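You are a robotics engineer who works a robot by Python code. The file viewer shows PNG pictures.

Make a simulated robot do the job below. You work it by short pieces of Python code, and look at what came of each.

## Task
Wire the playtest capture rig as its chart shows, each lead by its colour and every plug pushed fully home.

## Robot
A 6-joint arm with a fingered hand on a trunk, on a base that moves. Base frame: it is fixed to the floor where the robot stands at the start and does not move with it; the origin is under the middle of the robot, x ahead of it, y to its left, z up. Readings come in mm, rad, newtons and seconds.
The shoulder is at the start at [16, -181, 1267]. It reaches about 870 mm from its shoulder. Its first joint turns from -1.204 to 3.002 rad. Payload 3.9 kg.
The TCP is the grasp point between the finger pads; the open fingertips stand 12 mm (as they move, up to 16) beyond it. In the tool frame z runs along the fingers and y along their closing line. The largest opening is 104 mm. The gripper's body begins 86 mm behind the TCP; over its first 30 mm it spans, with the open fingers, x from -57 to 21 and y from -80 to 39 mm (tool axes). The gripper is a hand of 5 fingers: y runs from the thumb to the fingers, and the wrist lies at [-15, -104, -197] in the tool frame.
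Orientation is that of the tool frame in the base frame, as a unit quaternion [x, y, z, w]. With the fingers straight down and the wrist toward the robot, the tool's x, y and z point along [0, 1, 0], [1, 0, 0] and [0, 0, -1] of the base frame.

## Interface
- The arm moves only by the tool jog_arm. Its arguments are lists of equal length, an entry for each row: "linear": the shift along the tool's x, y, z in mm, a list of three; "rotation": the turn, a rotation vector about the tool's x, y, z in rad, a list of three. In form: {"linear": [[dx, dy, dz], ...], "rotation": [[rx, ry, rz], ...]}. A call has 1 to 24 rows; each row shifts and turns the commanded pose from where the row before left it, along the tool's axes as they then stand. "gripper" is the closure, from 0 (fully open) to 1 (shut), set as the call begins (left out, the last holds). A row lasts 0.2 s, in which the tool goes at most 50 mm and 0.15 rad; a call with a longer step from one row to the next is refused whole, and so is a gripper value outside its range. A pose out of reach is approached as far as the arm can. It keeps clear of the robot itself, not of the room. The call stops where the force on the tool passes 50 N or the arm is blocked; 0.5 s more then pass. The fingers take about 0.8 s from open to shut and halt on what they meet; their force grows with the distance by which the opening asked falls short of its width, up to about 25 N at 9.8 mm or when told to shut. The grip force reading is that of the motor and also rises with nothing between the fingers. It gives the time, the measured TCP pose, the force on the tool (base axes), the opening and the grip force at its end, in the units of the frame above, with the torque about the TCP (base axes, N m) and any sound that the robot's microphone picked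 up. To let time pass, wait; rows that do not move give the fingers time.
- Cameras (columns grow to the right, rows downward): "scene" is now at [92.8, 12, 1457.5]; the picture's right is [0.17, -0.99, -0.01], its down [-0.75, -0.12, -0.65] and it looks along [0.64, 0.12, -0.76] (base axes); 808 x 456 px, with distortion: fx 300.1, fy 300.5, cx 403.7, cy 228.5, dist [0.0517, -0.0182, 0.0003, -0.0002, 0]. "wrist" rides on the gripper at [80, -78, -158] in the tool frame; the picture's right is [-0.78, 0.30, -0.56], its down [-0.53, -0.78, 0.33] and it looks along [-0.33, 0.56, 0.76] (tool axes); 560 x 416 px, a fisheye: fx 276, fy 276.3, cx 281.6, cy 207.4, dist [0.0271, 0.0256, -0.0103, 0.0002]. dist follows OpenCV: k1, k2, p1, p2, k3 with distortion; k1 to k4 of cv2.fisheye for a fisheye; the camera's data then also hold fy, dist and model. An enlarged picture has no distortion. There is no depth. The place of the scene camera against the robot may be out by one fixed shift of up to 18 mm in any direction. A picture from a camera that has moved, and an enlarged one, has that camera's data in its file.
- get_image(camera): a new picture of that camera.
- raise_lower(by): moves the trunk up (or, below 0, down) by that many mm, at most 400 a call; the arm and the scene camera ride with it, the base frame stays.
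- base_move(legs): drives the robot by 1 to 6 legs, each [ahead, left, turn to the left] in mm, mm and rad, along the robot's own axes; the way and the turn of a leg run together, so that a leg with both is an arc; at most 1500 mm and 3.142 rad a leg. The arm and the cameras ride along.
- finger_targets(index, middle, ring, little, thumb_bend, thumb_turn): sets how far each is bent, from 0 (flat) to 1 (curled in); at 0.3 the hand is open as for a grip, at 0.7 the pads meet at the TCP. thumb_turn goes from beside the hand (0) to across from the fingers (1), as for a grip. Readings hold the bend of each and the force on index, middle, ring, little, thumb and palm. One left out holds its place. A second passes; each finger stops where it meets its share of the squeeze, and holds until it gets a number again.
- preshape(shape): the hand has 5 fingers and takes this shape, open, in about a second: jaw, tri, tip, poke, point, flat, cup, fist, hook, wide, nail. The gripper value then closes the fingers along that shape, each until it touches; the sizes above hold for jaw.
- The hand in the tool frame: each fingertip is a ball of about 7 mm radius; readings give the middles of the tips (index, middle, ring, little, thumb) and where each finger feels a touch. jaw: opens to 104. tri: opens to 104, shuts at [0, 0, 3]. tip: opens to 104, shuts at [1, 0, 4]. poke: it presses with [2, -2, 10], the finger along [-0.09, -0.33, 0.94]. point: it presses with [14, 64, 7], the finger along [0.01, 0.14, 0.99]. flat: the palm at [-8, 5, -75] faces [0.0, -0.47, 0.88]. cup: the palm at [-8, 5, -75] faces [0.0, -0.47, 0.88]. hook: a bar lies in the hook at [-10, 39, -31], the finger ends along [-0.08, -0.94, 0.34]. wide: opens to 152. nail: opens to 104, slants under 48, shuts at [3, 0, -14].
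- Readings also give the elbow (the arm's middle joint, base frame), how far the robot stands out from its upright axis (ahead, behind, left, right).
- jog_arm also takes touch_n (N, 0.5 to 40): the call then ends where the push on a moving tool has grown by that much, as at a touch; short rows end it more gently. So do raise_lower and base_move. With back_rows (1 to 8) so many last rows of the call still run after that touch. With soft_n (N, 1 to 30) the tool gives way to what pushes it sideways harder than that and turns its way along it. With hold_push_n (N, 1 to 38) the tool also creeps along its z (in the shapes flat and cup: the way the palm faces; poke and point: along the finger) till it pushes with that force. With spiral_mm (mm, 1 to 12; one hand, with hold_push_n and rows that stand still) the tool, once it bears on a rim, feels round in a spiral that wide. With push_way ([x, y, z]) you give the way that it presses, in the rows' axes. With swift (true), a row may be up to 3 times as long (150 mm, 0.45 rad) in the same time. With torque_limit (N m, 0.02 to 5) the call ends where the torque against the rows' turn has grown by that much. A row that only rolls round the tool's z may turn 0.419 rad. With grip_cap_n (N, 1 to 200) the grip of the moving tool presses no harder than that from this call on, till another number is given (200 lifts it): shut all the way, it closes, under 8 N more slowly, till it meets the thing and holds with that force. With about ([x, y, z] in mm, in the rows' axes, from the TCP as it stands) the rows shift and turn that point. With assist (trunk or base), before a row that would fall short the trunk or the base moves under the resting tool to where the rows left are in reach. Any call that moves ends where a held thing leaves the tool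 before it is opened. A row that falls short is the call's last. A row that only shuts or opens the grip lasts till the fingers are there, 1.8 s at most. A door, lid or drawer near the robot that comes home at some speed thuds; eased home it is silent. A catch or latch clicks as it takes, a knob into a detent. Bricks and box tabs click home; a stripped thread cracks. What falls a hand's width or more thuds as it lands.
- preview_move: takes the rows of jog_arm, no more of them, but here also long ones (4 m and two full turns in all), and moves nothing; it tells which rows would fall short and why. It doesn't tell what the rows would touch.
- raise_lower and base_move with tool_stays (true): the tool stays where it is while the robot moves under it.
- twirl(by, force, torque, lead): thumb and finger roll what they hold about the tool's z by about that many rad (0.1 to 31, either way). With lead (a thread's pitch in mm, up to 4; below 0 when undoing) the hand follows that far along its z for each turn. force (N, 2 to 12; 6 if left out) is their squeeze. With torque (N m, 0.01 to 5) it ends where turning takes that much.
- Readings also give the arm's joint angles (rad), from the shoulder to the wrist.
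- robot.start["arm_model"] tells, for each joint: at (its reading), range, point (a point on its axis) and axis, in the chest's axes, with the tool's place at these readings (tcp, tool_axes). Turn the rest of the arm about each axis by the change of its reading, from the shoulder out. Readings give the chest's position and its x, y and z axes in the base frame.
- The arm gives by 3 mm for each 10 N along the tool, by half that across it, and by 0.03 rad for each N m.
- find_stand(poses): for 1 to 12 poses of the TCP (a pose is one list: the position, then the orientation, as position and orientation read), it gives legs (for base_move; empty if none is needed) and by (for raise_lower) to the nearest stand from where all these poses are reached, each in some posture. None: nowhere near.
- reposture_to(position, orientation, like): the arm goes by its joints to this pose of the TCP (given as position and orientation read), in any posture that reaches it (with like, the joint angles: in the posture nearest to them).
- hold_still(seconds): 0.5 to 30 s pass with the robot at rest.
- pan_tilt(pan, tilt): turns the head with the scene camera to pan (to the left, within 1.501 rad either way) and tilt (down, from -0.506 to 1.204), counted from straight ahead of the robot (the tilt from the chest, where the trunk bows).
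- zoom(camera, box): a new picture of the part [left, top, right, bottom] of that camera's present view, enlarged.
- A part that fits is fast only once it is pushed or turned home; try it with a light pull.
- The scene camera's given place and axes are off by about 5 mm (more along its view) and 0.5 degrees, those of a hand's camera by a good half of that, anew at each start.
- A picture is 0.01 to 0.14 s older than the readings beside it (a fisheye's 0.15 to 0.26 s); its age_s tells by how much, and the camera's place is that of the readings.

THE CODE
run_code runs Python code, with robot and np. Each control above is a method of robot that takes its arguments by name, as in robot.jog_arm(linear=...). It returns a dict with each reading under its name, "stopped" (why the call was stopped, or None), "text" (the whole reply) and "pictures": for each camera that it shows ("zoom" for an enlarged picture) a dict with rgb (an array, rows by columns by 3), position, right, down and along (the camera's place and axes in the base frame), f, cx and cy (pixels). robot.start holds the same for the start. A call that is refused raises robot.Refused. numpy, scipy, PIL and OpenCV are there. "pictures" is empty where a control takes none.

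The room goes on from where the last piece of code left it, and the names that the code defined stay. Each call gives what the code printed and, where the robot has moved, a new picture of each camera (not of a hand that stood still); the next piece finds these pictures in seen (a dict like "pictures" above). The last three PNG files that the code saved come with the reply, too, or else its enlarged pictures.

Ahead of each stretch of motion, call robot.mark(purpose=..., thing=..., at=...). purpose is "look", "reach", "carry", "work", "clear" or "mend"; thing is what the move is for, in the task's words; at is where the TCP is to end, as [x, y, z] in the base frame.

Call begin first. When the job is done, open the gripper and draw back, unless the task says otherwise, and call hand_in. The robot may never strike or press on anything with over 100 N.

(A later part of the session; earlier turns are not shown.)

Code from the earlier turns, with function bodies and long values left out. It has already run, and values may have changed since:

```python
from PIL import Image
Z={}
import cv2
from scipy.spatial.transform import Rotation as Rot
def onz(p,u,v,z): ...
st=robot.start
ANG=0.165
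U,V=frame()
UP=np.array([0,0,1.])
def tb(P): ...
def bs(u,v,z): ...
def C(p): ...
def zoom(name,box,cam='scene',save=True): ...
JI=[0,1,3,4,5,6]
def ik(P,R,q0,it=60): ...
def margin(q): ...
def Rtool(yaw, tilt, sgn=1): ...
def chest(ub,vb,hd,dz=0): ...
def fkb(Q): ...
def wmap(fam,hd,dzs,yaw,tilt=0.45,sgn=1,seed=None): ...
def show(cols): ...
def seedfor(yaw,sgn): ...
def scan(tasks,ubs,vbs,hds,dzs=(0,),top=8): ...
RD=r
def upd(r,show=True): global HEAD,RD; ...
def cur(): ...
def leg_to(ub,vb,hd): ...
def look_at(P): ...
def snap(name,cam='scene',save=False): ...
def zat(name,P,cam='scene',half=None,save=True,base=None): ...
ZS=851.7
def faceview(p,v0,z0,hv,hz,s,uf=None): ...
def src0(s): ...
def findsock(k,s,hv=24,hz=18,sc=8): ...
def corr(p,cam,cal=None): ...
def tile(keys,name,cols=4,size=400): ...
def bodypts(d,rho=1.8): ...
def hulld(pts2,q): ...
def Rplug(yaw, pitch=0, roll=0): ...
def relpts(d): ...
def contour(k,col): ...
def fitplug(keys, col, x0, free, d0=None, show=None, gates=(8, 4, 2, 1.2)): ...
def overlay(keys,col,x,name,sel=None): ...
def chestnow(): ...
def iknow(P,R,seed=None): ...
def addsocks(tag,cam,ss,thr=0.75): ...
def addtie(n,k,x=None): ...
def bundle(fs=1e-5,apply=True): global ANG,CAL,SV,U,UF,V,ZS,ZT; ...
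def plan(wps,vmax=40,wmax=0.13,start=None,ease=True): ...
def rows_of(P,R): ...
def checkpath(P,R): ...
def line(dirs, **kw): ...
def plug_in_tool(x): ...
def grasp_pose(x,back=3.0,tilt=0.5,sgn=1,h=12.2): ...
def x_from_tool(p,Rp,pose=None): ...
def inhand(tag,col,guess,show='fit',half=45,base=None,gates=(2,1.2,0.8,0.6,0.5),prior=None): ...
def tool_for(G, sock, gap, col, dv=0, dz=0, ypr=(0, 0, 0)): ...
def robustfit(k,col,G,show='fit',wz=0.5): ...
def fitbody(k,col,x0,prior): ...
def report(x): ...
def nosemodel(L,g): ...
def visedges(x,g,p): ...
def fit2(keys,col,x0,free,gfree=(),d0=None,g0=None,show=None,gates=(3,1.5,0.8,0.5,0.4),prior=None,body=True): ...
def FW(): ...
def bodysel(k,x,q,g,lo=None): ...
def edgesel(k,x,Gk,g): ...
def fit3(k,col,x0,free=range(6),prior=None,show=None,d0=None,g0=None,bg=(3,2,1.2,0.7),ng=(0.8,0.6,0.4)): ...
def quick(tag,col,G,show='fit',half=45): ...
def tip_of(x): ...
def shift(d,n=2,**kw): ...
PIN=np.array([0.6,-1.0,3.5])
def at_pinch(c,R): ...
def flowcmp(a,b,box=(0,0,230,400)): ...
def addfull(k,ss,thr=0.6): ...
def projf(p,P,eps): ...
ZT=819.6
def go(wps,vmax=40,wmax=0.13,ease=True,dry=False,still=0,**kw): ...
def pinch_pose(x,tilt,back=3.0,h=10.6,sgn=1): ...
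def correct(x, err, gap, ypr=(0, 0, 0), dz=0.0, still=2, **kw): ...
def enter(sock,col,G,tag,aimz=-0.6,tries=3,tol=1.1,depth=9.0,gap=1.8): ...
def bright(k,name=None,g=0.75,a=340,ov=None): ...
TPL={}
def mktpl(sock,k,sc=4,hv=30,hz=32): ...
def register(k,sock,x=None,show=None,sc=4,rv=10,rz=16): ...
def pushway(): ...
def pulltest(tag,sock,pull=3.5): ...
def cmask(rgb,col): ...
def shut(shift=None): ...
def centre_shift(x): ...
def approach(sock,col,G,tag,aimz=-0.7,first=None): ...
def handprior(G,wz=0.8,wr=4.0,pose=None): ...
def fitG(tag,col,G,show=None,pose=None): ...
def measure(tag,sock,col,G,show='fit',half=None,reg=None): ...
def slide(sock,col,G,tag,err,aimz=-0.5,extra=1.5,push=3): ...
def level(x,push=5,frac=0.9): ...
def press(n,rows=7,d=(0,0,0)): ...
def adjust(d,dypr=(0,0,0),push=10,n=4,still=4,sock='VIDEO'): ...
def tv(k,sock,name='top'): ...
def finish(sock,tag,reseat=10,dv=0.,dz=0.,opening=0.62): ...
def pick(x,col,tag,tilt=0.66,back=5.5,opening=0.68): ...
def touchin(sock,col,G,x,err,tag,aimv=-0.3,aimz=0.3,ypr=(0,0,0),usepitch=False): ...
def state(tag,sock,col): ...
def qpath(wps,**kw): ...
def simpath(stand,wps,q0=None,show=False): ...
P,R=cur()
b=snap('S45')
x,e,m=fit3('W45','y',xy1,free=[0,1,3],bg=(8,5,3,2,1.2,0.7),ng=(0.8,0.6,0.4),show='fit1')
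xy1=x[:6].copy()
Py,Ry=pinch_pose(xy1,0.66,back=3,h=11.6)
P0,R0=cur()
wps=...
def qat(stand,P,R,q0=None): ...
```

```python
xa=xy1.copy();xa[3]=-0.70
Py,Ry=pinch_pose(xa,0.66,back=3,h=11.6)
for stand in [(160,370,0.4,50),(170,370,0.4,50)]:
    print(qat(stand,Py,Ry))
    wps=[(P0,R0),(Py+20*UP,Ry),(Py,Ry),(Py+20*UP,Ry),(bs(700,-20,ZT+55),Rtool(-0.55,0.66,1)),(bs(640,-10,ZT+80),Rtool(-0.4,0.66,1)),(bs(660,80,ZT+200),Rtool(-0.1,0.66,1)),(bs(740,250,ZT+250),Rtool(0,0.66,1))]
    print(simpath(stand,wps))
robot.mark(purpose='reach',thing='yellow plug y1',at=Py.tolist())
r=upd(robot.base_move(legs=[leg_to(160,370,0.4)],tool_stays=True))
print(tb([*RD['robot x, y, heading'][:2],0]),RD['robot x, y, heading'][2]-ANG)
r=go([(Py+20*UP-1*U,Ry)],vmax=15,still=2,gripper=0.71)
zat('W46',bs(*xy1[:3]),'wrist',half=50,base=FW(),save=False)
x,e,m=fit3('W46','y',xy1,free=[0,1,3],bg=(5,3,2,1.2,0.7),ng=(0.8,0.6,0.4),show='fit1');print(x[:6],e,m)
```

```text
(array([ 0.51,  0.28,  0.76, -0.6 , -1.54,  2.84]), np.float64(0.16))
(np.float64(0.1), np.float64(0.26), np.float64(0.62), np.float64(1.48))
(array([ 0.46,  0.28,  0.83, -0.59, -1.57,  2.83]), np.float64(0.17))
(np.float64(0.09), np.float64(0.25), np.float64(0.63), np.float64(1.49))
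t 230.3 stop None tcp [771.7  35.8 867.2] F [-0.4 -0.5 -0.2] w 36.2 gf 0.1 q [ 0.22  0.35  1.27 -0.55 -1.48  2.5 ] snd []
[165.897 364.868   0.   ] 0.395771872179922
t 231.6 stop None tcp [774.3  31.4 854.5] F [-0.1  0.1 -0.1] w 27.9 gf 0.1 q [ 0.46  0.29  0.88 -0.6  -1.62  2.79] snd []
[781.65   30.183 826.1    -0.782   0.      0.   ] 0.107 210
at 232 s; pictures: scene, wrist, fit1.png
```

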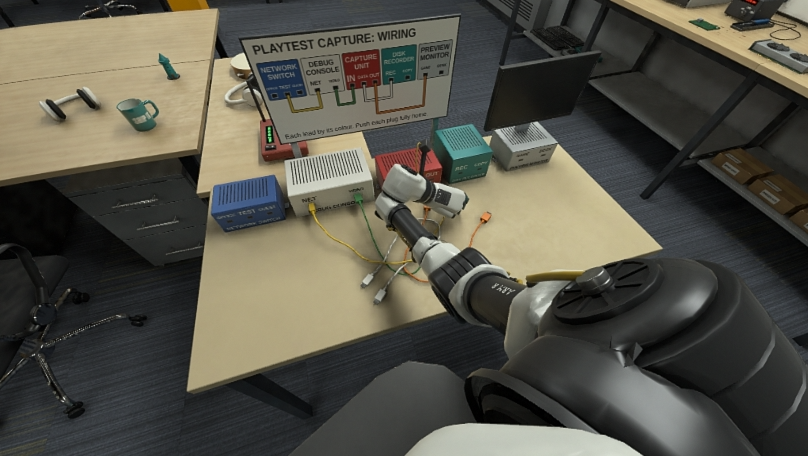

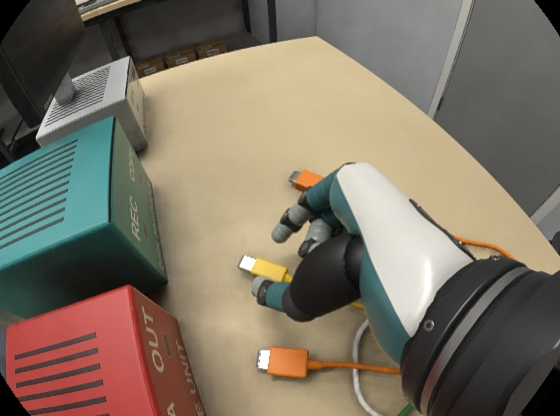

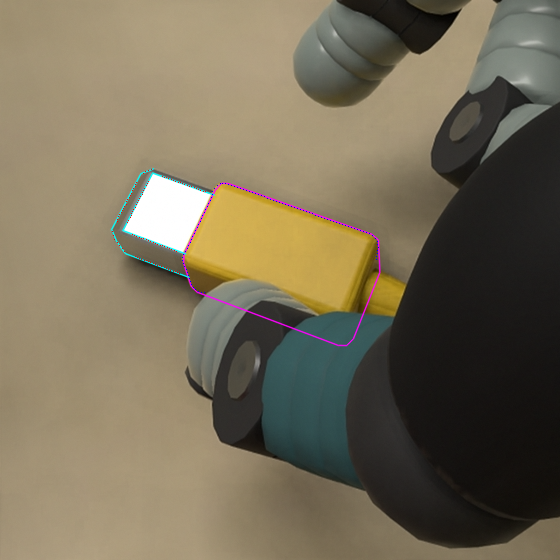

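```python
xy1=x[:6].copy()
b=addsocks('S46','scene',['TEST'])
ims=[]
for k in ['W28_TEST','S28_TEST','S46_TEST']:
    if k in Z:
        print(k,mktpl('TEST',k),findsock(k,'TEST',16,12)[:3]);ims.append(TPL['TEST'].copy())
Image.fromarray(np.clip(cv2.resize(np.hstack(ims),None,fx=1.6,fy=1.6)*1.8,0,255).astype(np.uint8)).save('tpl.png')
xa=xy1.copy();xa[3]=-0.76
Pg,Rg=pinch_pose(xa,0.66,back=4.0,h=11.6)
r=go([(Pg+8*UP,Rg),(Pg,Rg)],vmax=10,gripper=0.71)
r=line([-0.7*UP]*5,touch_n=1.5);P,R=cur();print('pinch height',(P+R@PIN)[2]-ZT,r['finger forces'],r.get('touch'))
if not r['stopped']: line([0*UP]*2)
zat('W47',bs(*xy1[:3]),'wrist',half=45,base=FW(),save=False)
x,e,m=fit3('W47','y',xy1,free=[0,1,3],bg=(3,2,1.2,0.7),ng=(0.6,0.4),show='fit1');print(x[:6],e,m)
p,Rp=plug_in_tool(x);print(p,Rot.from_matrix(Rtool(0,0.66,1).T@Rplug(0)@Rp.T).as_rotvec())
```

```text
TEST 0.76 0.0 -0.2 | 
W28_TEST 0.7353050708770752 (0.7353050708770752, np.float64(585.4554591792778), np.float64(860.7834491390635))
S28_TEST 0.7644727230072021 (0.7644727230072021, np.float64(585.5804591792778), np.float64(860.5334491390635))
S46_TEST 0.7593812346458435 (0.7593812346458435, np.float64(585.4554591792778), np.float64(860.6584491390635))
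t 232.9 stop None tcp [776.9  35.4 833.7] F [ 0.3 -1.7  0.1] w 28.0 gf 0.0 q [ 0.55  0.26  0.7  -0.61 -1.57  2.88] snd []
t 234.6 stop stopped in row 5: the force on the tool changed by as much as was asked; the commanded pose now lies on the row's line, as far along as the tool got tcp [778.7  37.6 832.7] F [-0.6  1.5  0.9] w 31.4 gf 0.0 q [ 0.56  0.26  0.67 -0.61 -1.56  2.89] snd []
pinch height 10.69672053146428 [0.1, 0.0, 0.0, 0.1, 0.9, 0.0] [None, None, None, None, [-4.6, -25.3, 11.7]]
[782.501  31.174 826.1    -0.779   0.      0.   ] 0.108 301
[1.654 2.032 9.597] [ 0.015 -0.004 -0.014]
at 235 s; pictures: scene, wrist, tpl.png, fit1.png
```

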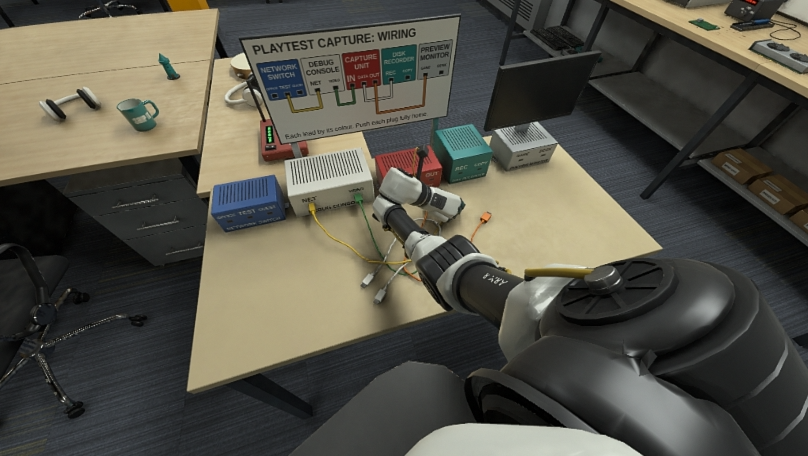

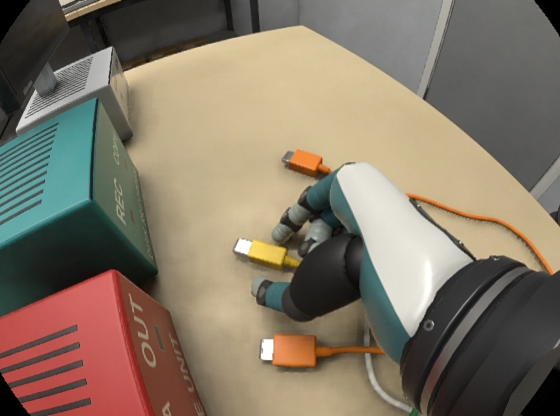

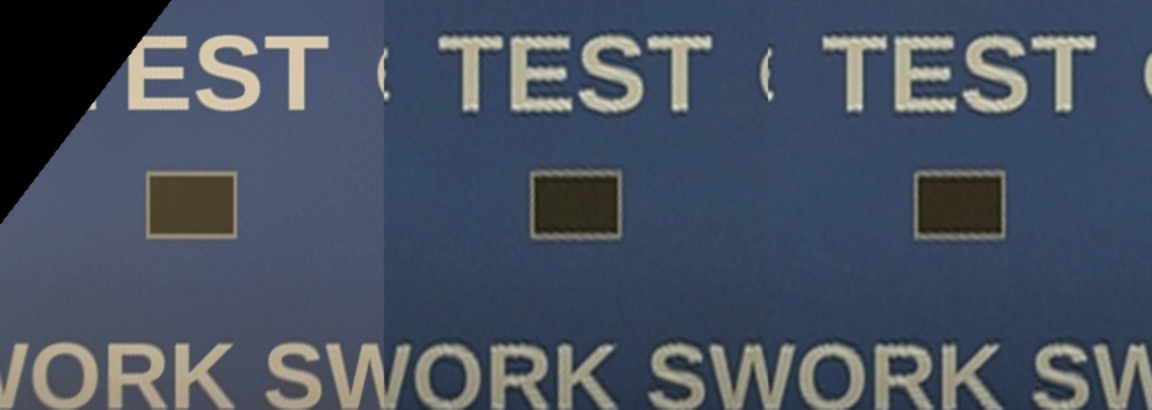

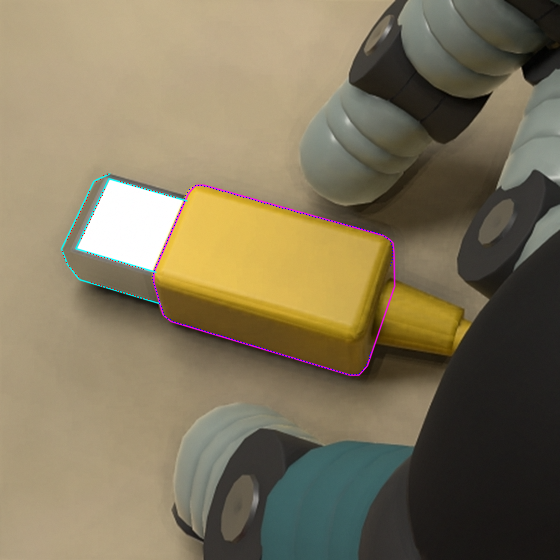

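```python
mktpl('TEST','S28_TEST')
shut(centre_shift(x)-0.5*UP)
G=(np.array([p[0],-0.5,p[2]]),Rp)
zat('W48',bs(*xy1[:3]),'wrist',half=45,base=FW(),save=False)
x,e,m=fitG('W48','y',G,'fit0');print(e,m);G=report(x)
assert RD['finger_force']>9 and 7<RD['width']<17
P,R=cur()
robot.mark(purpose='carry',thing='yellow plug y1 to TEST',at=bs(815,585,ZS+5).tolist())
r=go([(P+14*UP-5*U,R),(bs(705,-15,ZT+50),Rtool(-0.6,0.66,1)),(bs(640,-5,ZT+80),Rtool(-0.45,0.66,1)),(bs(650,70,ZT+190),Rtool(-0.15,0.66,1))],vmax=38,wmax=0.13)
b=snap('S48')
zat('S48a',bs(660,180,ZT+30),'scene',half=100,base=b)
```

```text
t 236.1 stop None tcp [774.3  34.9 832.3] F [ 0.2 -0.   2.3] w 8.9 gf 10.5 q [ 0.54  0.27  0.7  -0.6  -1.57  2.88] snd []
[1.2, 11.3, 3.2] [1.0, -13.3, 3.3] [[0.8, 7.1, 4.3], None, None, None, [0.8, -8.2, 1.5]] [16.4, 0.0, 0.1, 0.0, 17.6, 0.1]
0.096 248
plug [781.199  30.924 826.21   -0.782   0.      0.006] in tool [ 2.44 -1.89  9.55] rel ypr [-0.024  0.155  0.002] tip [800.34  11.92 826.22]
t 239.6 stop None tcp [ 651.8   70.2 1008.7] F [ 0.6 -0.4 -0.9] w 11.3 gf 11.2 q [-0.13  0.44  2.16 -0.48 -1.91  2.24] snd []
at 240 s; pictures: scene, wrist, fit0.png, S48a.png
```

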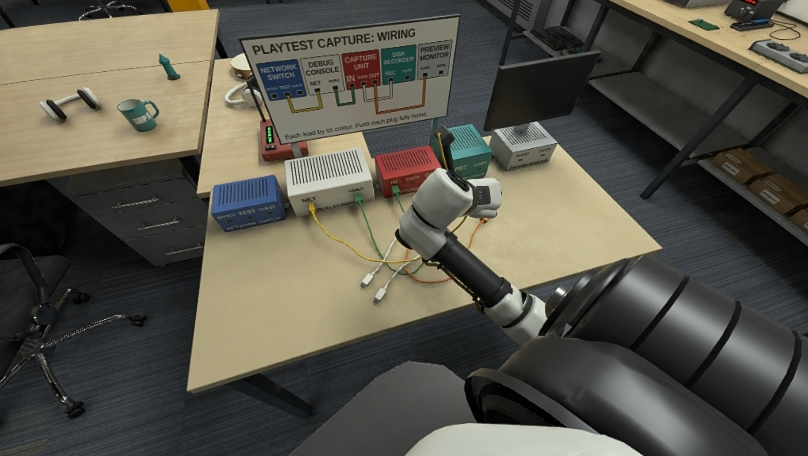

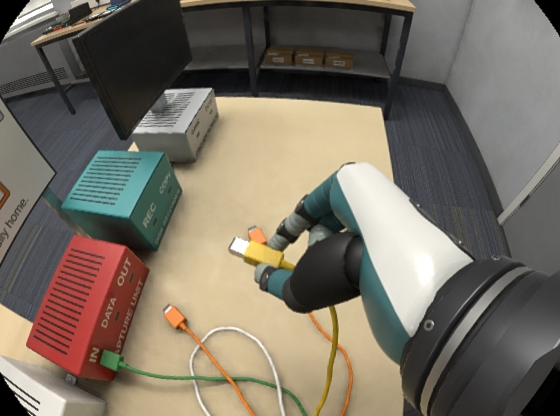

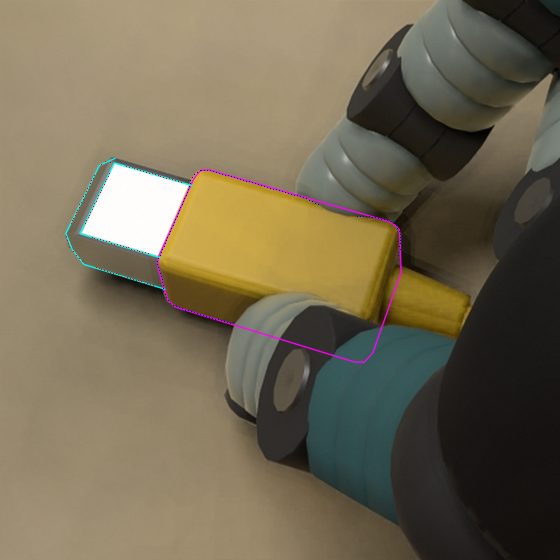

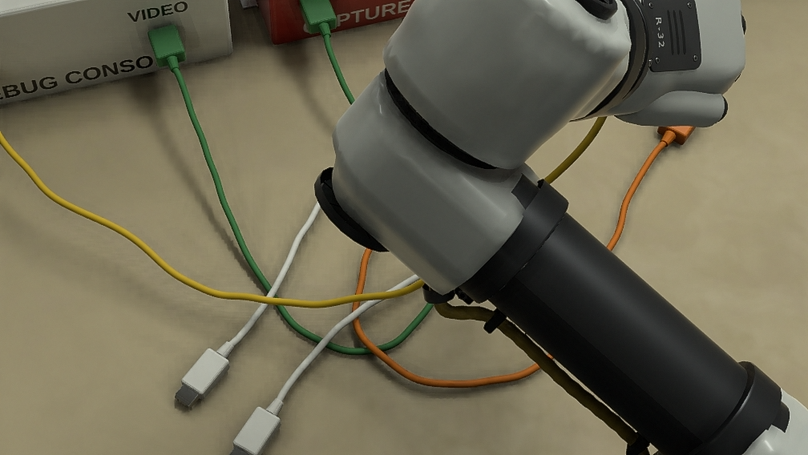

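```python
p=C('S48')
for nm,px in dict(wheel1=(85,300),wheel2=(137,324),wheel3=(75,415),legfoot=(305,412)).items(): print(nm,tb(onz(p,*px,20)).round(0))
for nm,px in dict(seat=(62,275),seat2=(30,330),arm=(38,252)).items(): print(nm,tb(onz(p,*px,480)).round(0),tb(onz(p,*px,680)).round(0))
print('desk corner',tb(onz(p,188,391,ZT)).round(0),RD['stands out'])
P0,R0=cur()
print(simpath((166,365,0.4,50),[(P0,R0),(bs(730,130,ZT+235),Rtool(-0.05,0.66,1)),(bs(775,215,ZT+240),Rtool(0,0.66,1))],show=True))
for vb in (700,730): print(vb,simpath((160,vb,0.4,50),[(bs(769,215+vb-365,ZT+240),Rtool(0,0.66,1)),(bs(775,590,ZT+130),Rtool(0,0.66,1)),(bs(800,585,ZS+5),Rtool(0,0.55,1)),(bs(840,585,ZS+5),Rtool(0,0.5,1))]))
```

```text
wheel1 [1356. 1682.   20.]
wheel2 [1142. 1411.   20.]
wheel3 [ 799. 1567.   20.]
legfoot [528. 680.  20.]
seat [1144. 1373.  480.] [ 967. 1169.  680.]
seat2 [ 942. 1402.  480.] [ 805. 1193.  680.]
arm [1286. 1494.  480.] [1080. 1267.  680.]
desk corner [480. 710. 820.] [357.0, 311.0, 284.0, 492.0]
[ 652.   70. 1009.] [-0.13  0.45  2.17 -0.47 -1.91  2.26] 0.1
[ 665.   76. 1018.] [-0.07  0.44  2.15 -0.48 -1.92  2.2 ] 0.09
[ 690.   92. 1036.] [ 0.05  0.39  2.1  -0.52 -1.92  2.09] 0.09
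[ 714.  112. 1049.] [ 0.17  0.32  2.03 -0.58 -1.89  1.99] 0.11
[ 736.  138. 1056.] [ 0.27  0.23  1.95 -0.65 -1.85  1.92] 0.16
[ 754.  168. 1058.] [ 0.35  0.14  1.86 -0.73 -1.8   1.88] 0.21
[ 769.  199. 1059.] [ 0.41  0.06  1.77 -0.81 -1.76  1.87] 0.25
[ 775.  215. 1060.] [ 0.44  0.01  1.73 -0.84 -1.74  1.87] 0.27
(np.float64(0.09), np.float64(0.12), np.float64(0.45), np.float64(1.74))
700 (np.float64(0.27), np.float64(0.2), np.float64(0.01), np.float64(1.35))
730 (np.float64(0.27), np.float64(0.2), np.float64(0.06), np.float64(1.35))
at 240 s; pictures: none, as the robot has not moved
```

```python
print(st.get('stands out'))
x_,y_,h_=RD['robot x, y, heading']
for z in (200,300,600,900):
    print(z,[Rot.from_rotvec([0,0,-h_]).apply(onz(p,*px,z)-[x_,y_,0])[:2].round(0).tolist() for px in [(303,450),(350,402),(405,364),(445,366),(465,378)]])
zoom('S48b',[200,330,480,456])
```

```text
[480.0, 284.0, 284.0, 415.0]
200 [[315.0, 184.0], [330.0, -15.0], [299.0, -255.0], [192.0, -373.0], [113.0, -403.0]]
300 [[296.0, 166.0], [310.0, -18.0], [281.0, -239.0], [183.0, -348.0], [109.0, -376.0]]
600 [[238.0, 111.0], [249.0, -26.0], [228.0, -191.0], [154.0, -273.0], [99.0, -294.0]]
900 [[181.0, 57.0], [188.0, -34.0], [174.0, -143.0], [125.0, -198.0], [89.0, -211.0]]
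at 240 s; pictures: S48b.png
```

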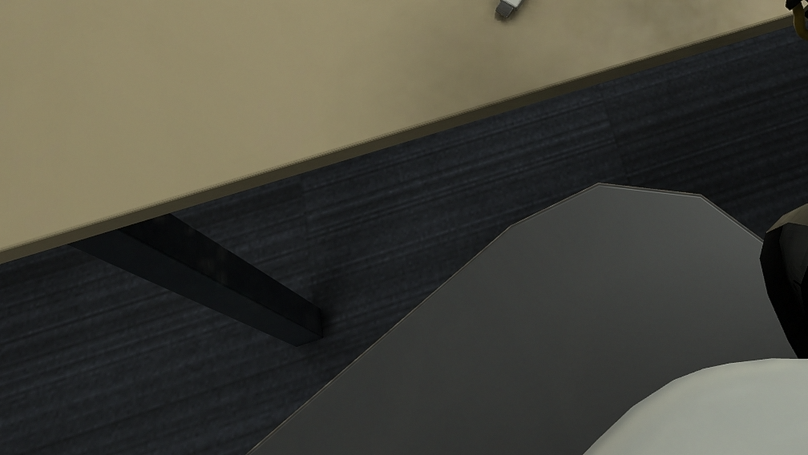

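```python
pz=C('S48b')
print([tb(onz(pz,*px,0)).round(0) for px in [(305,345),(320,338),(322,310)]])
print(simpath((120,715,0.4,50),[(bs(729,565,ZT+240),Rtool(0,0.66,1)),(bs(775,590,ZT+130),Rtool(0,0.66,1)),(bs(800,585,ZS+5),Rtool(0,0.55,1)),(bs(840,585,ZS+5),Rtool(0,0.5,1))]))
r=go([(bs(730,130,ZT+235),Rtool(-0.05,0.66,1)),(bs(785,215,ZT+240),Rtool(0,0.66,1))],vmax=42)
r=upd(robot.base_move(legs=[leg_to(120,715,0.4)]))
print(tb([*RD['robot x, y, heading'][:2],0]),RD['robot x, y, heading'][2]-ANG)
Pt,Rt=tool_for(G,'TEST',22,'y',ypr=(0,-0.08,0))
r=go([(Pt+70*UP-10*U+5*V,Rt),(Pt,Rt)],vmax=36,still=2)
G1,x,err=measure('T1','TEST','y',G,'fit0',reg='reg')
```

```text
[array([506., 682.,   0.]), array([509., 660.,   0.]), array([544., 653.,   0.])]
(np.float64(0.27), np.float64(0.27), np.float64(0.06), np.float64(1.23))
t 241.8 stop None tcp [ 782.9  214.2 1055.7] F [-0.6  0.   0.5] w 11.2 gf 11.3 q [ 0.44  0.02  1.68 -0.83 -1.72  1.88] snd []
t 244.9 stop None tcp [ 732.   568.7 1056.4] F [-0.9  0.2 -0.6] w 11.6 gf 11.5 q [ 0.45  0.02  1.68 -0.83 -1.72  1.88] snd []
[117.951 720.843   0.   ] 0.395771872179922
t 248.1 stop None tcp [809.8 581.3 871.3] F [ 0.3 -0.1  0. ] w 10.9 gf 11.3 q [ 0.57  0.05  0.87 -0.8  -1.27  2.3 ] snd []
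0.122 202 plug [819.024 584.45  864.809  -0.018   0.058   0.047] in tool [ 4.27 -2.91 10.51] rel ypr [-0.042  0.016  0.043] tip [845.95 583.95 866.38]
face 0.81 dv,dz 0.1 -4.34  at ZS: du,dv [-1.72  1.82] TIP - SOCKET [-18.07  -3.32   5.47] ypr [-0.018  0.058  0.047] grip 11.3
at 248 s; pictures: scene, wrist, fit0.png, reg.png
```

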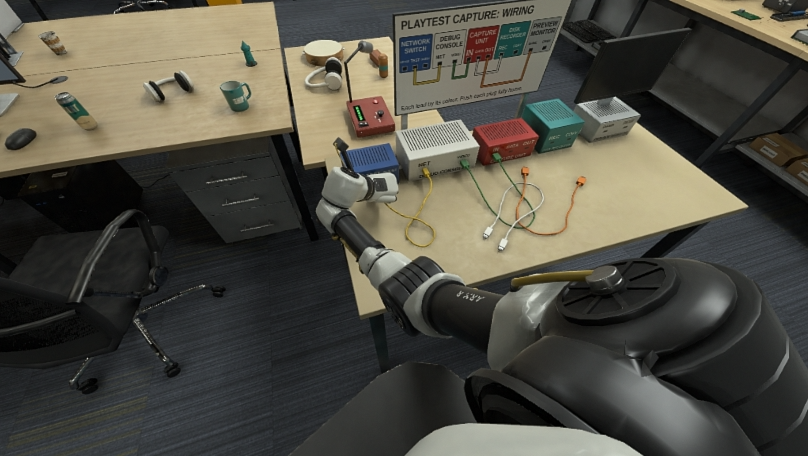

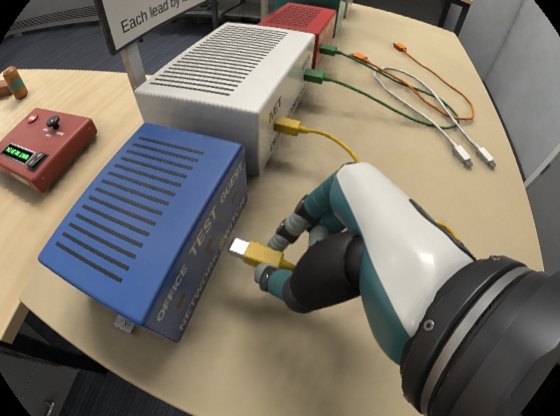

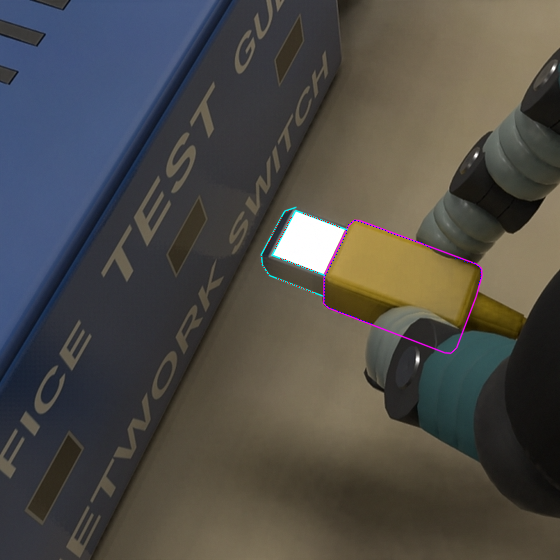

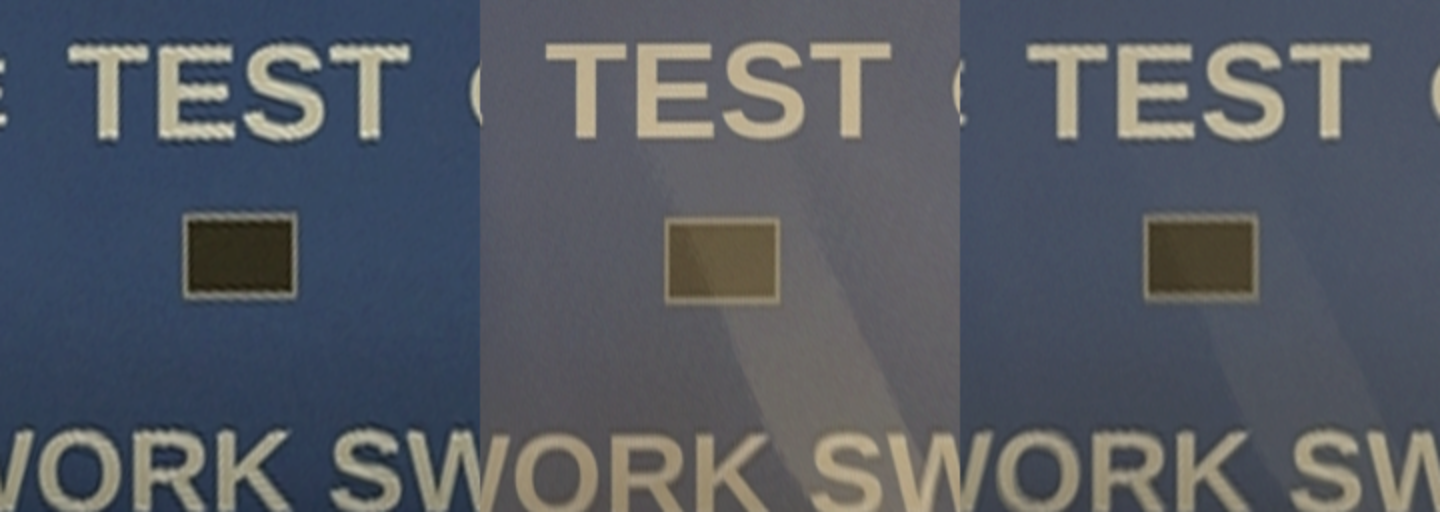

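```python
G=G1
def closein(sock,col,G,x,err,gap=5,aimv=0,aimz=0,ypr=(0,0,0),pf=1.0):
    P,R=cur();tip=bs(*tip_of(x));cy=x[3:6].copy();cy[1]*=pf
    dR=Rplug(*ypr)@Rplug(*cy).T
    Pn=tip+dR@(P-tip)+bs(-gap-err[0],aimv-err[1],aimz-err[2])
    return go([(Pn,dR@R)],vmax=6,wmax=0.04,still=2,ease=False)
r=closein('TEST','y',G,x,err,gap=5,aimz=-1.2,ypr=(0,-0.03,0))
G,x,err=measure('T2','TEST','y',G,'fit1',reg=None)
if abs(err[1])<3 and abs(err[2])<3.5 and -8<err[0]<-1.5:
    G,x,err=touchin('TEST','y',G,x,err,'T3',aimv=-0.2,aimz=-0.7,ypr=(0,-0.02,0),usepitch=True)
```

```text
t 249.3 stop None tcp [824.1 584.5 869.6] F [ 0.9 -0.3 -0.3] w 10.9 gf 11.0 q [ 0.68  0.05  0.68 -0.8  -1.27  2.26] snd []
0.116 222 plug [830.35  585.99  861.43    0.009  -0.002   0.013] in tool [ 1.84 -1.53 10.14] rel ypr [-0.035 -0.011  0.056] tip [857.32 586.22 861.37]
face 0.47 dv,dz -0.87 -4.4  at ZS: du,dv [-1.16  1.16] TIP - SOCKET [-7.25 -0.39  0.47] ypr [ 0.009 -0.002  0.013] grip 11.0
t 251.4 stop stopped in row 8: the force on the tool changed by as much as was asked; the commanded pose now lies on the row's line, as far along as the tool got tcp [831.  585.2 866.3] F [-3.2 -1.1 -0.2] w 11.1 gf 13.9 q [ 0.76  0.06  0.54 -0.82 -1.24  2.3 ] snd []
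0.141 216 plug [838.717 586.077 858.949   0.131  -0.07   -0.06 ] in tool [ 3.68 -1.05 10.02] rel ypr [ 0.099  0.03  -0.006] tip [865.4  589.59 857.06]
face 0.56 dv,dz -0.53 -4.16  at ZS: du,dv [-0.84  1.49] TIP - SOCKET [ 0.51  2.64 -3.85] ypr [ 0.131 -0.07  -0.06 ] grip 13.9
at 251 s; pictures: scene, wrist, fit1.png, fit0.png, reg.png
```

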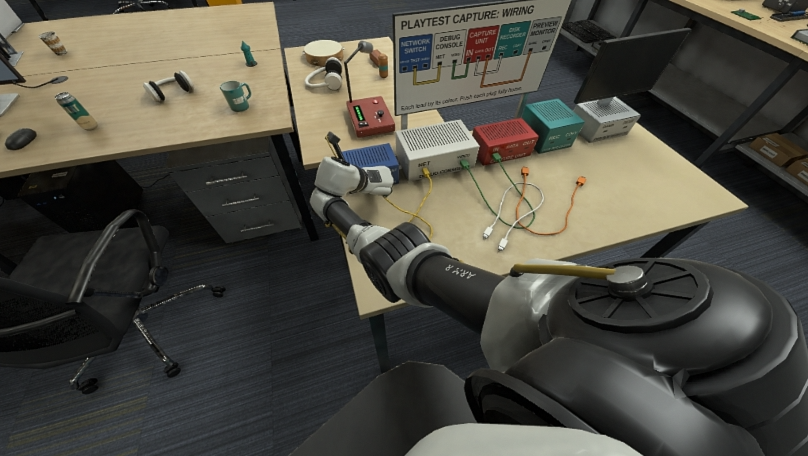

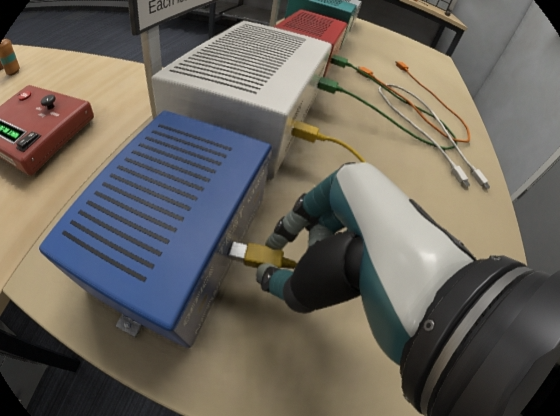

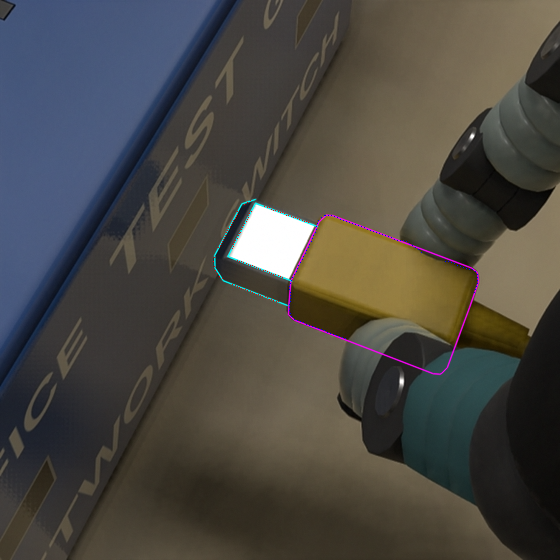

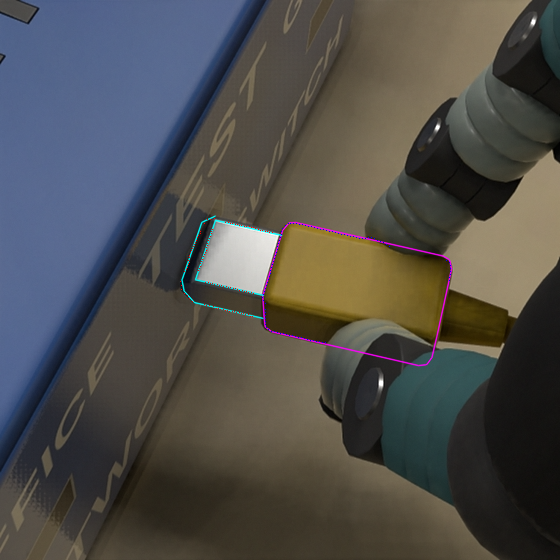

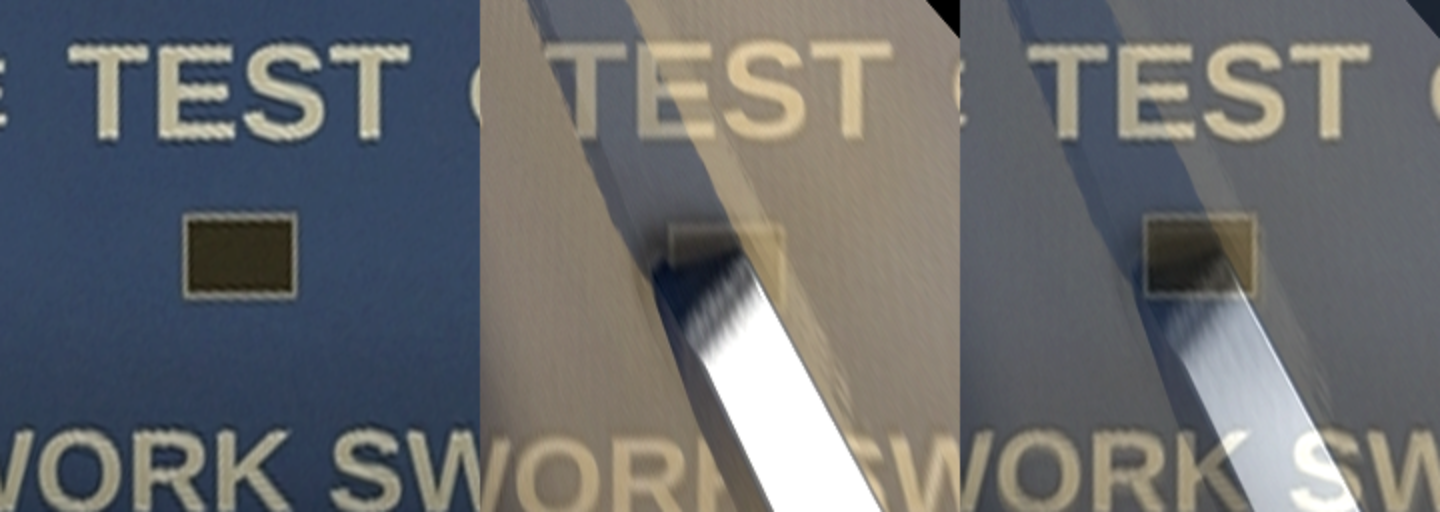

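```python
P,R=cur();c,Rc=chestnow()
for du in (0,10,14,18,22,26):
    out=[]
    for dc in (0*U,25*U,-50*UP):
        q,e=ik(Rc.T@(P+du*U+3*UP-c-dc),Rc.T@R,np.array(RD['joint angles']),100);out.append((q[JI].round(2).tolist(),round(e,4)))
    print(du,out)
print('tilt now',np.arcsin(R[:,2]@U))
```

```text
0 [([0.77, 0.06, 0.53, -0.82, -1.24, 2.3], np.float64(0.0)), ([0.64, 0.05, 0.76, -0.81, -1.32, 2.24], np.float64(0.0)), ([0.73, 0.06, 0.76, -0.78, -1.38, 2.16], np.float64(0.0))]
10 [([0.83, 0.07, 0.4, -0.84, -1.19, 2.35], np.float64(0.0)), ([0.69, 0.05, 0.68, -0.81, -1.29, 2.26], np.float64(0.0)), ([0.78, 0.07, 0.68, -0.78, -1.34, 2.18], np.float64(0.0))]
14 [([0.87, 0.07, 0.33, -0.85, -1.16, 2.37], np.float64(0.0001)), ([0.7, 0.05, 0.64, -0.81, -1.28, 2.27], np.float64(0.0)), ([0.8, 0.07, 0.64, -0.79, -1.33, 2.19], np.float64(0.0))]
18 [([0.91, 0.07, 0.24, -0.87, -1.13, 2.41], np.float64(0.0001)), ([0.73, 0.06, 0.6, -0.81, -1.26, 2.28], np.float64(0.0)), ([0.82, 0.07, 0.6, -0.79, -1.32, 2.2], np.float64(0.0))]
22 [([1.01, 0.08, 0.03, -0.91, -1.06, 2.5], np.float64(0.0027)), ([0.75, 0.06, 0.56, -0.82, -1.25, 2.29], np.float64(0.0001)), ([0.84, 0.07, 0.56, -0.79, -1.3, 2.22], np.float64(0.0))]
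26 [([1.03, 0.08, 0.03, -0.92, -1.04, 2.51], np.float64(0.0637)), ([0.77, 0.06, 0.52, -0.82, -1.23, 2.31], np.float64(0.0)), ([0.87, 0.07, 0.51, -0.8, -1.28, 2.23], np.float64(0.0))]
tilt now 0.4666997183687628
at 251 s; pictures: none, as the robot has not moved
```

```python
robot.mark(purpose='mend',thing='yellow plug into TEST',at=(cur()[0]-8*U).tolist())
r=line([-4*U+1*UP]*2)
r=upd(robot.base_move(legs=[leg_to(146,722,0.396)],tool_stays=True))
r=line([0*UP]*2)
G,x,err=measure('T4','TEST','y',G,'fit0',reg='reg')
```

```text
t 252.3 stop None tcp [823.1 584.9 867.8] F [-0.4 -0.4 -0.9] w 11.4 gf 11.4 q [ 0.7   0.05  0.65 -0.82 -1.28  2.27] snd []
t 254.1 stop None tcp [823.1 585.6 868.9] F [0.5 0.  0.2] w 11.5 gf 11.3 q [ 0.58  0.04  0.87 -0.81 -1.36  2.21] snd []
t 254.7 stop None tcp [822.7 585.5 868.8] F [-0.   0.5 -0.6] w 11.5 gf 11.3 q [ 0.58  0.04  0.86 -0.81 -1.36  2.21] snd []
0.117 219 plug [831.811 587.179 861.842   0.016  -0.015  -0.011] in tool [ 5.12 -1.77 10.25] rel ypr [-0.019 -0.019  0.047] tip [858.78 587.6  861.43]
face 0.48 dv,dz 4.51 5.16  at ZS: du,dv [1.29 2.02] TIP - SOCKET [-8.24  0.13  0.52] ypr [ 0.016 -0.015 -0.011] grip 11.3
at 255 s; pictures: scene, wrist, fit0.png, reg.png
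```

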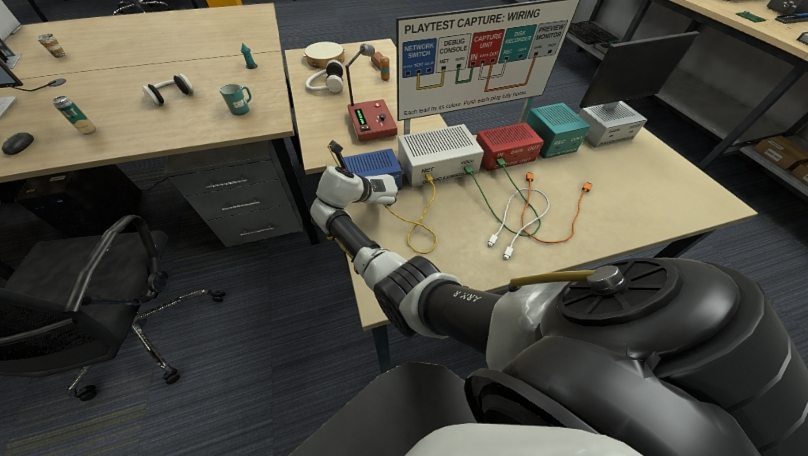

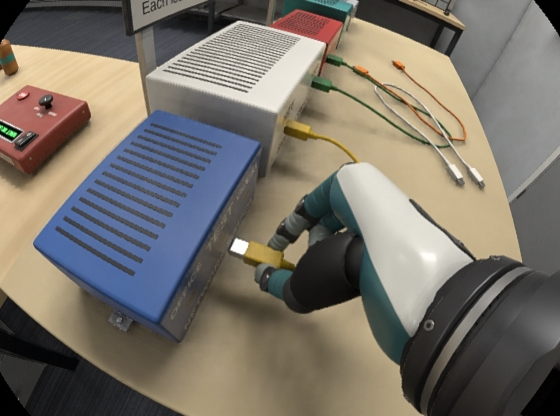

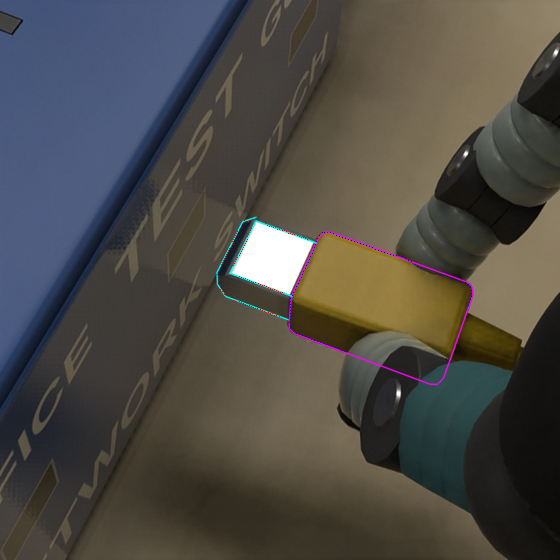

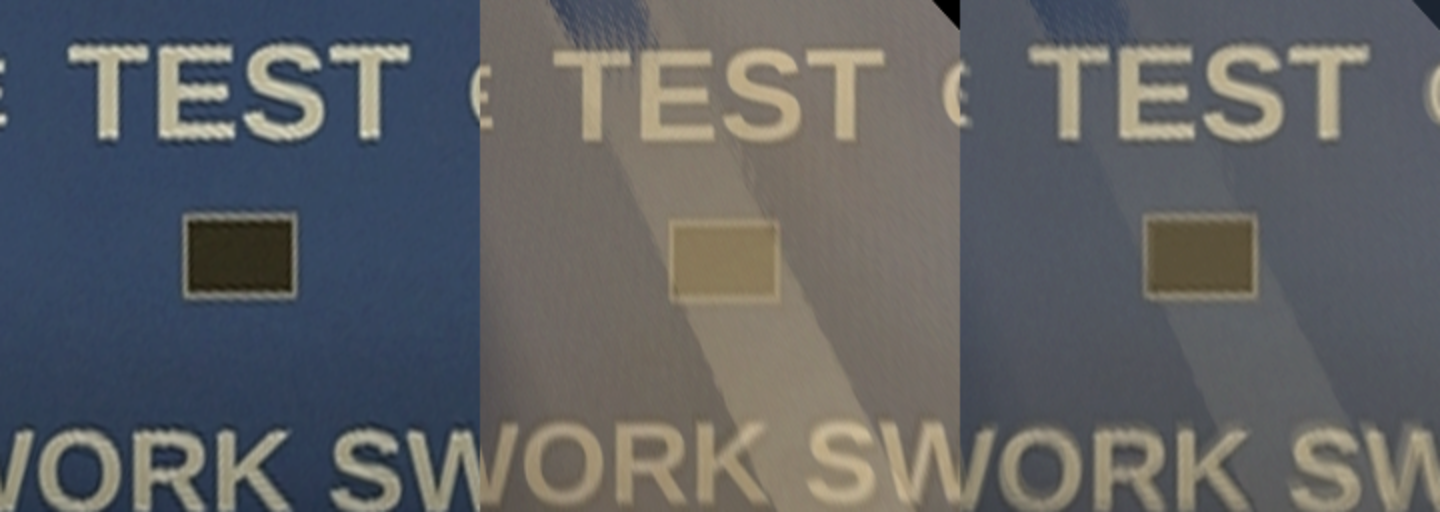

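```python
robot.mark(purpose='work',thing='yellow plug into TEST',at=(cur()[0]+22*U).tolist())
r=closein('TEST','y',G,x,err,gap=2.5,aimv=-0.3,aimz=0.2,ypr=(-0.01,0,0))
G,x,err=measure('T5','TEST','y',G,'fit1',reg='reg1')
if abs(err[1])<2.5 and abs(err[2])<2.5 and -5<err[0]<-0.8:
    G,x,err=touchin('TEST','y',G,x,err,'T6',aimv=-0.3,aimz=0.1,ypr=(x[3],x[4],x[5]),usepitch=True)
```

```text
t 255.5 stop None tcp [827.6 584.8 868. ] F [-0.1  0.1 -0.1] w 11.5 gf 11.3 q [ 0.61  0.04  0.82 -0.8  -1.35  2.25] snd []
0.123 224 plug [836.722 587.57  861.557  -0.006   0.002   0.008] in tool [ 5.25 -2.9   9.85] rel ypr [-0.016 -0.022  0.051] tip [863.7 587.4 861.6]
face 0.57 dv,dz 2.44 1.87  at ZS: du,dv [0.41 1.56] TIP - SOCKET [-2.44  0.39  0.7 ] ypr [-0.006  0.002  0.008] grip 11.3
t 258.0 stop stopped in row 10: the force on the tool changed by as much as was asked; the commanded pose now lies on the row's line, as far along as the tool got tcp [831.9 583.  867.5] F [-2.9 -2.6  0.2] w 12.3 gf 15.0 q [ 0.63  0.04  0.77 -0.8  -1.33  2.26] snd []
0.179 181 plug [840.989 585.482 860.403   0.092   0.092  -0.041] in tool [ 4.88 -2.74 10.39] rel ypr [ 0.082 -0.119 -0.001] tip [867.74 587.96 862.89]
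face 0.53 dv,dz -0.65 -5.44  at ZS: du,dv [-1.02  1.86] TIP - SOCKET [3.03 0.64 1.98] ypr [ 0.092  0.092 -0.041] grip 15.0
at 258 s; pictures: scene, wrist, reg1.png, fit0.png, reg.png
```

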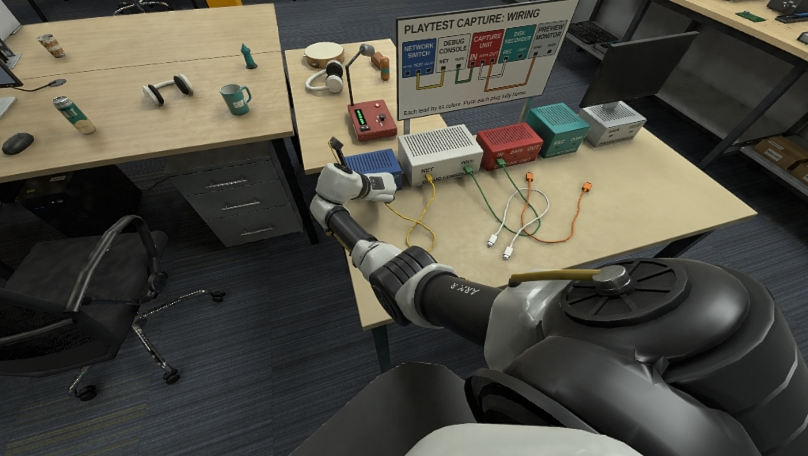

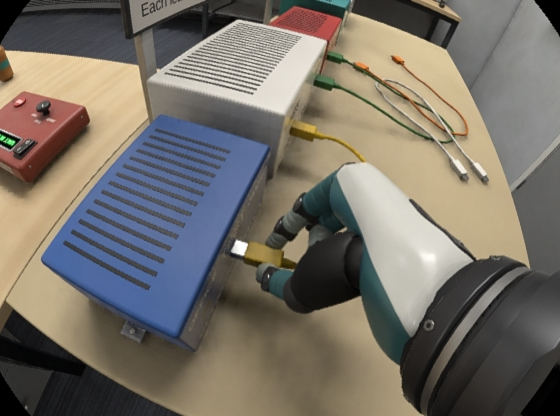

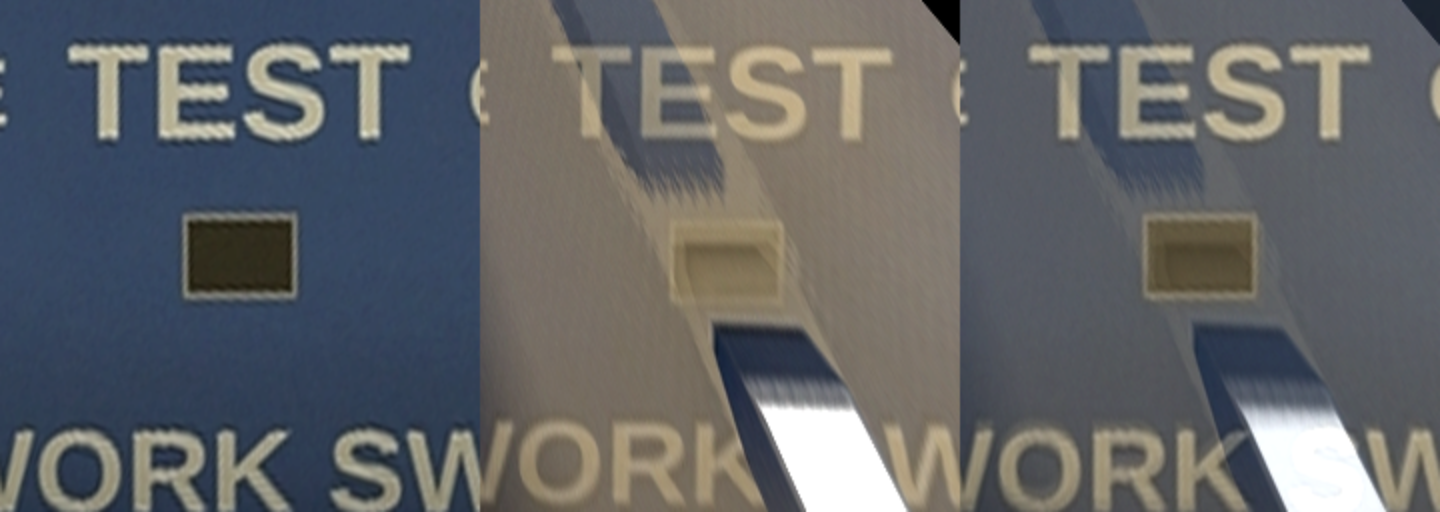

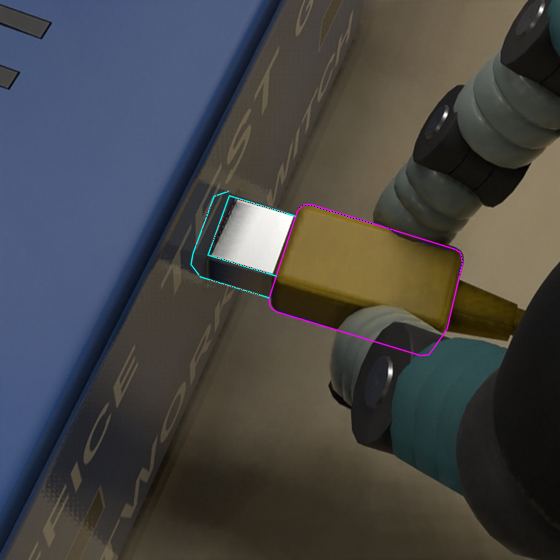

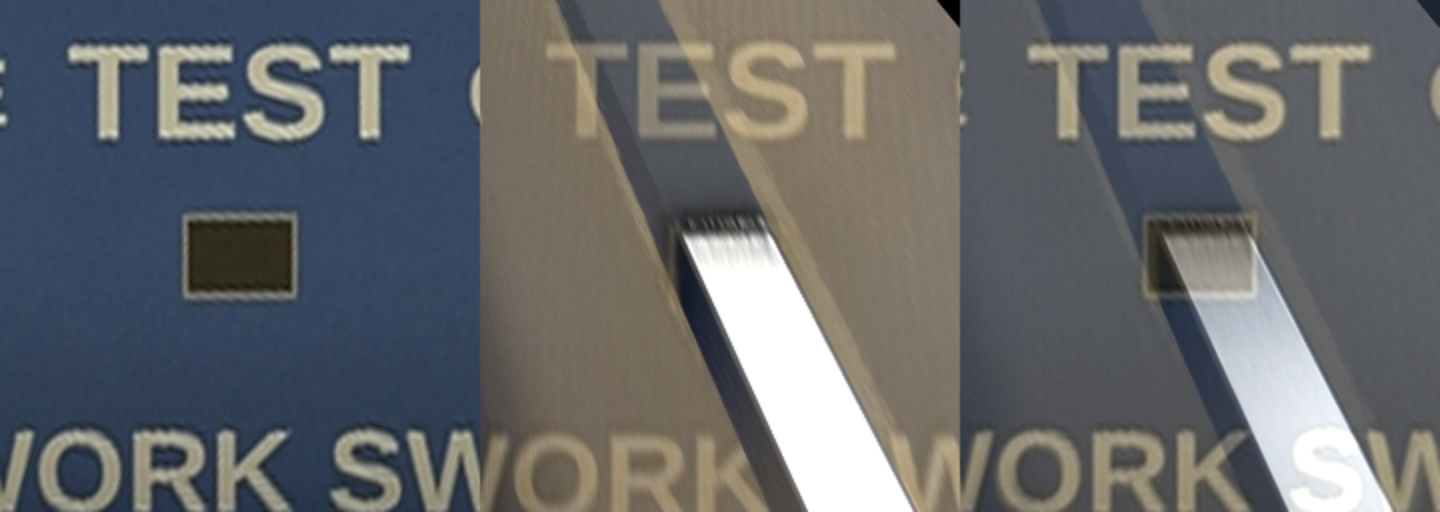

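```python
r=adjust((0,3.0,0.0),push=7,n=3,still=4,sock='TEST')
state('T7','TEST','y')
```

```text
t 259.8 stop None tcp [837.1 587.4 866. ] F [-4.  -2.2 -0.1] w 10.0 gf 24.8 q [ 0.66  0.04  0.73 -0.81 -1.32  2.28] snd []
moved [ 5.2  4.5 -1.5] meanF [-4.2 -2.3  0. ] torque [-0.02 -0.03 -0.07]
[1.1, 10.9, 3.7] [1.2, -11.9, 2.3] [25.3, 0.0, 0.0, 0.1, 22.7, 0.0]
at 260 s; pictures: scene, wrist, top.png
```

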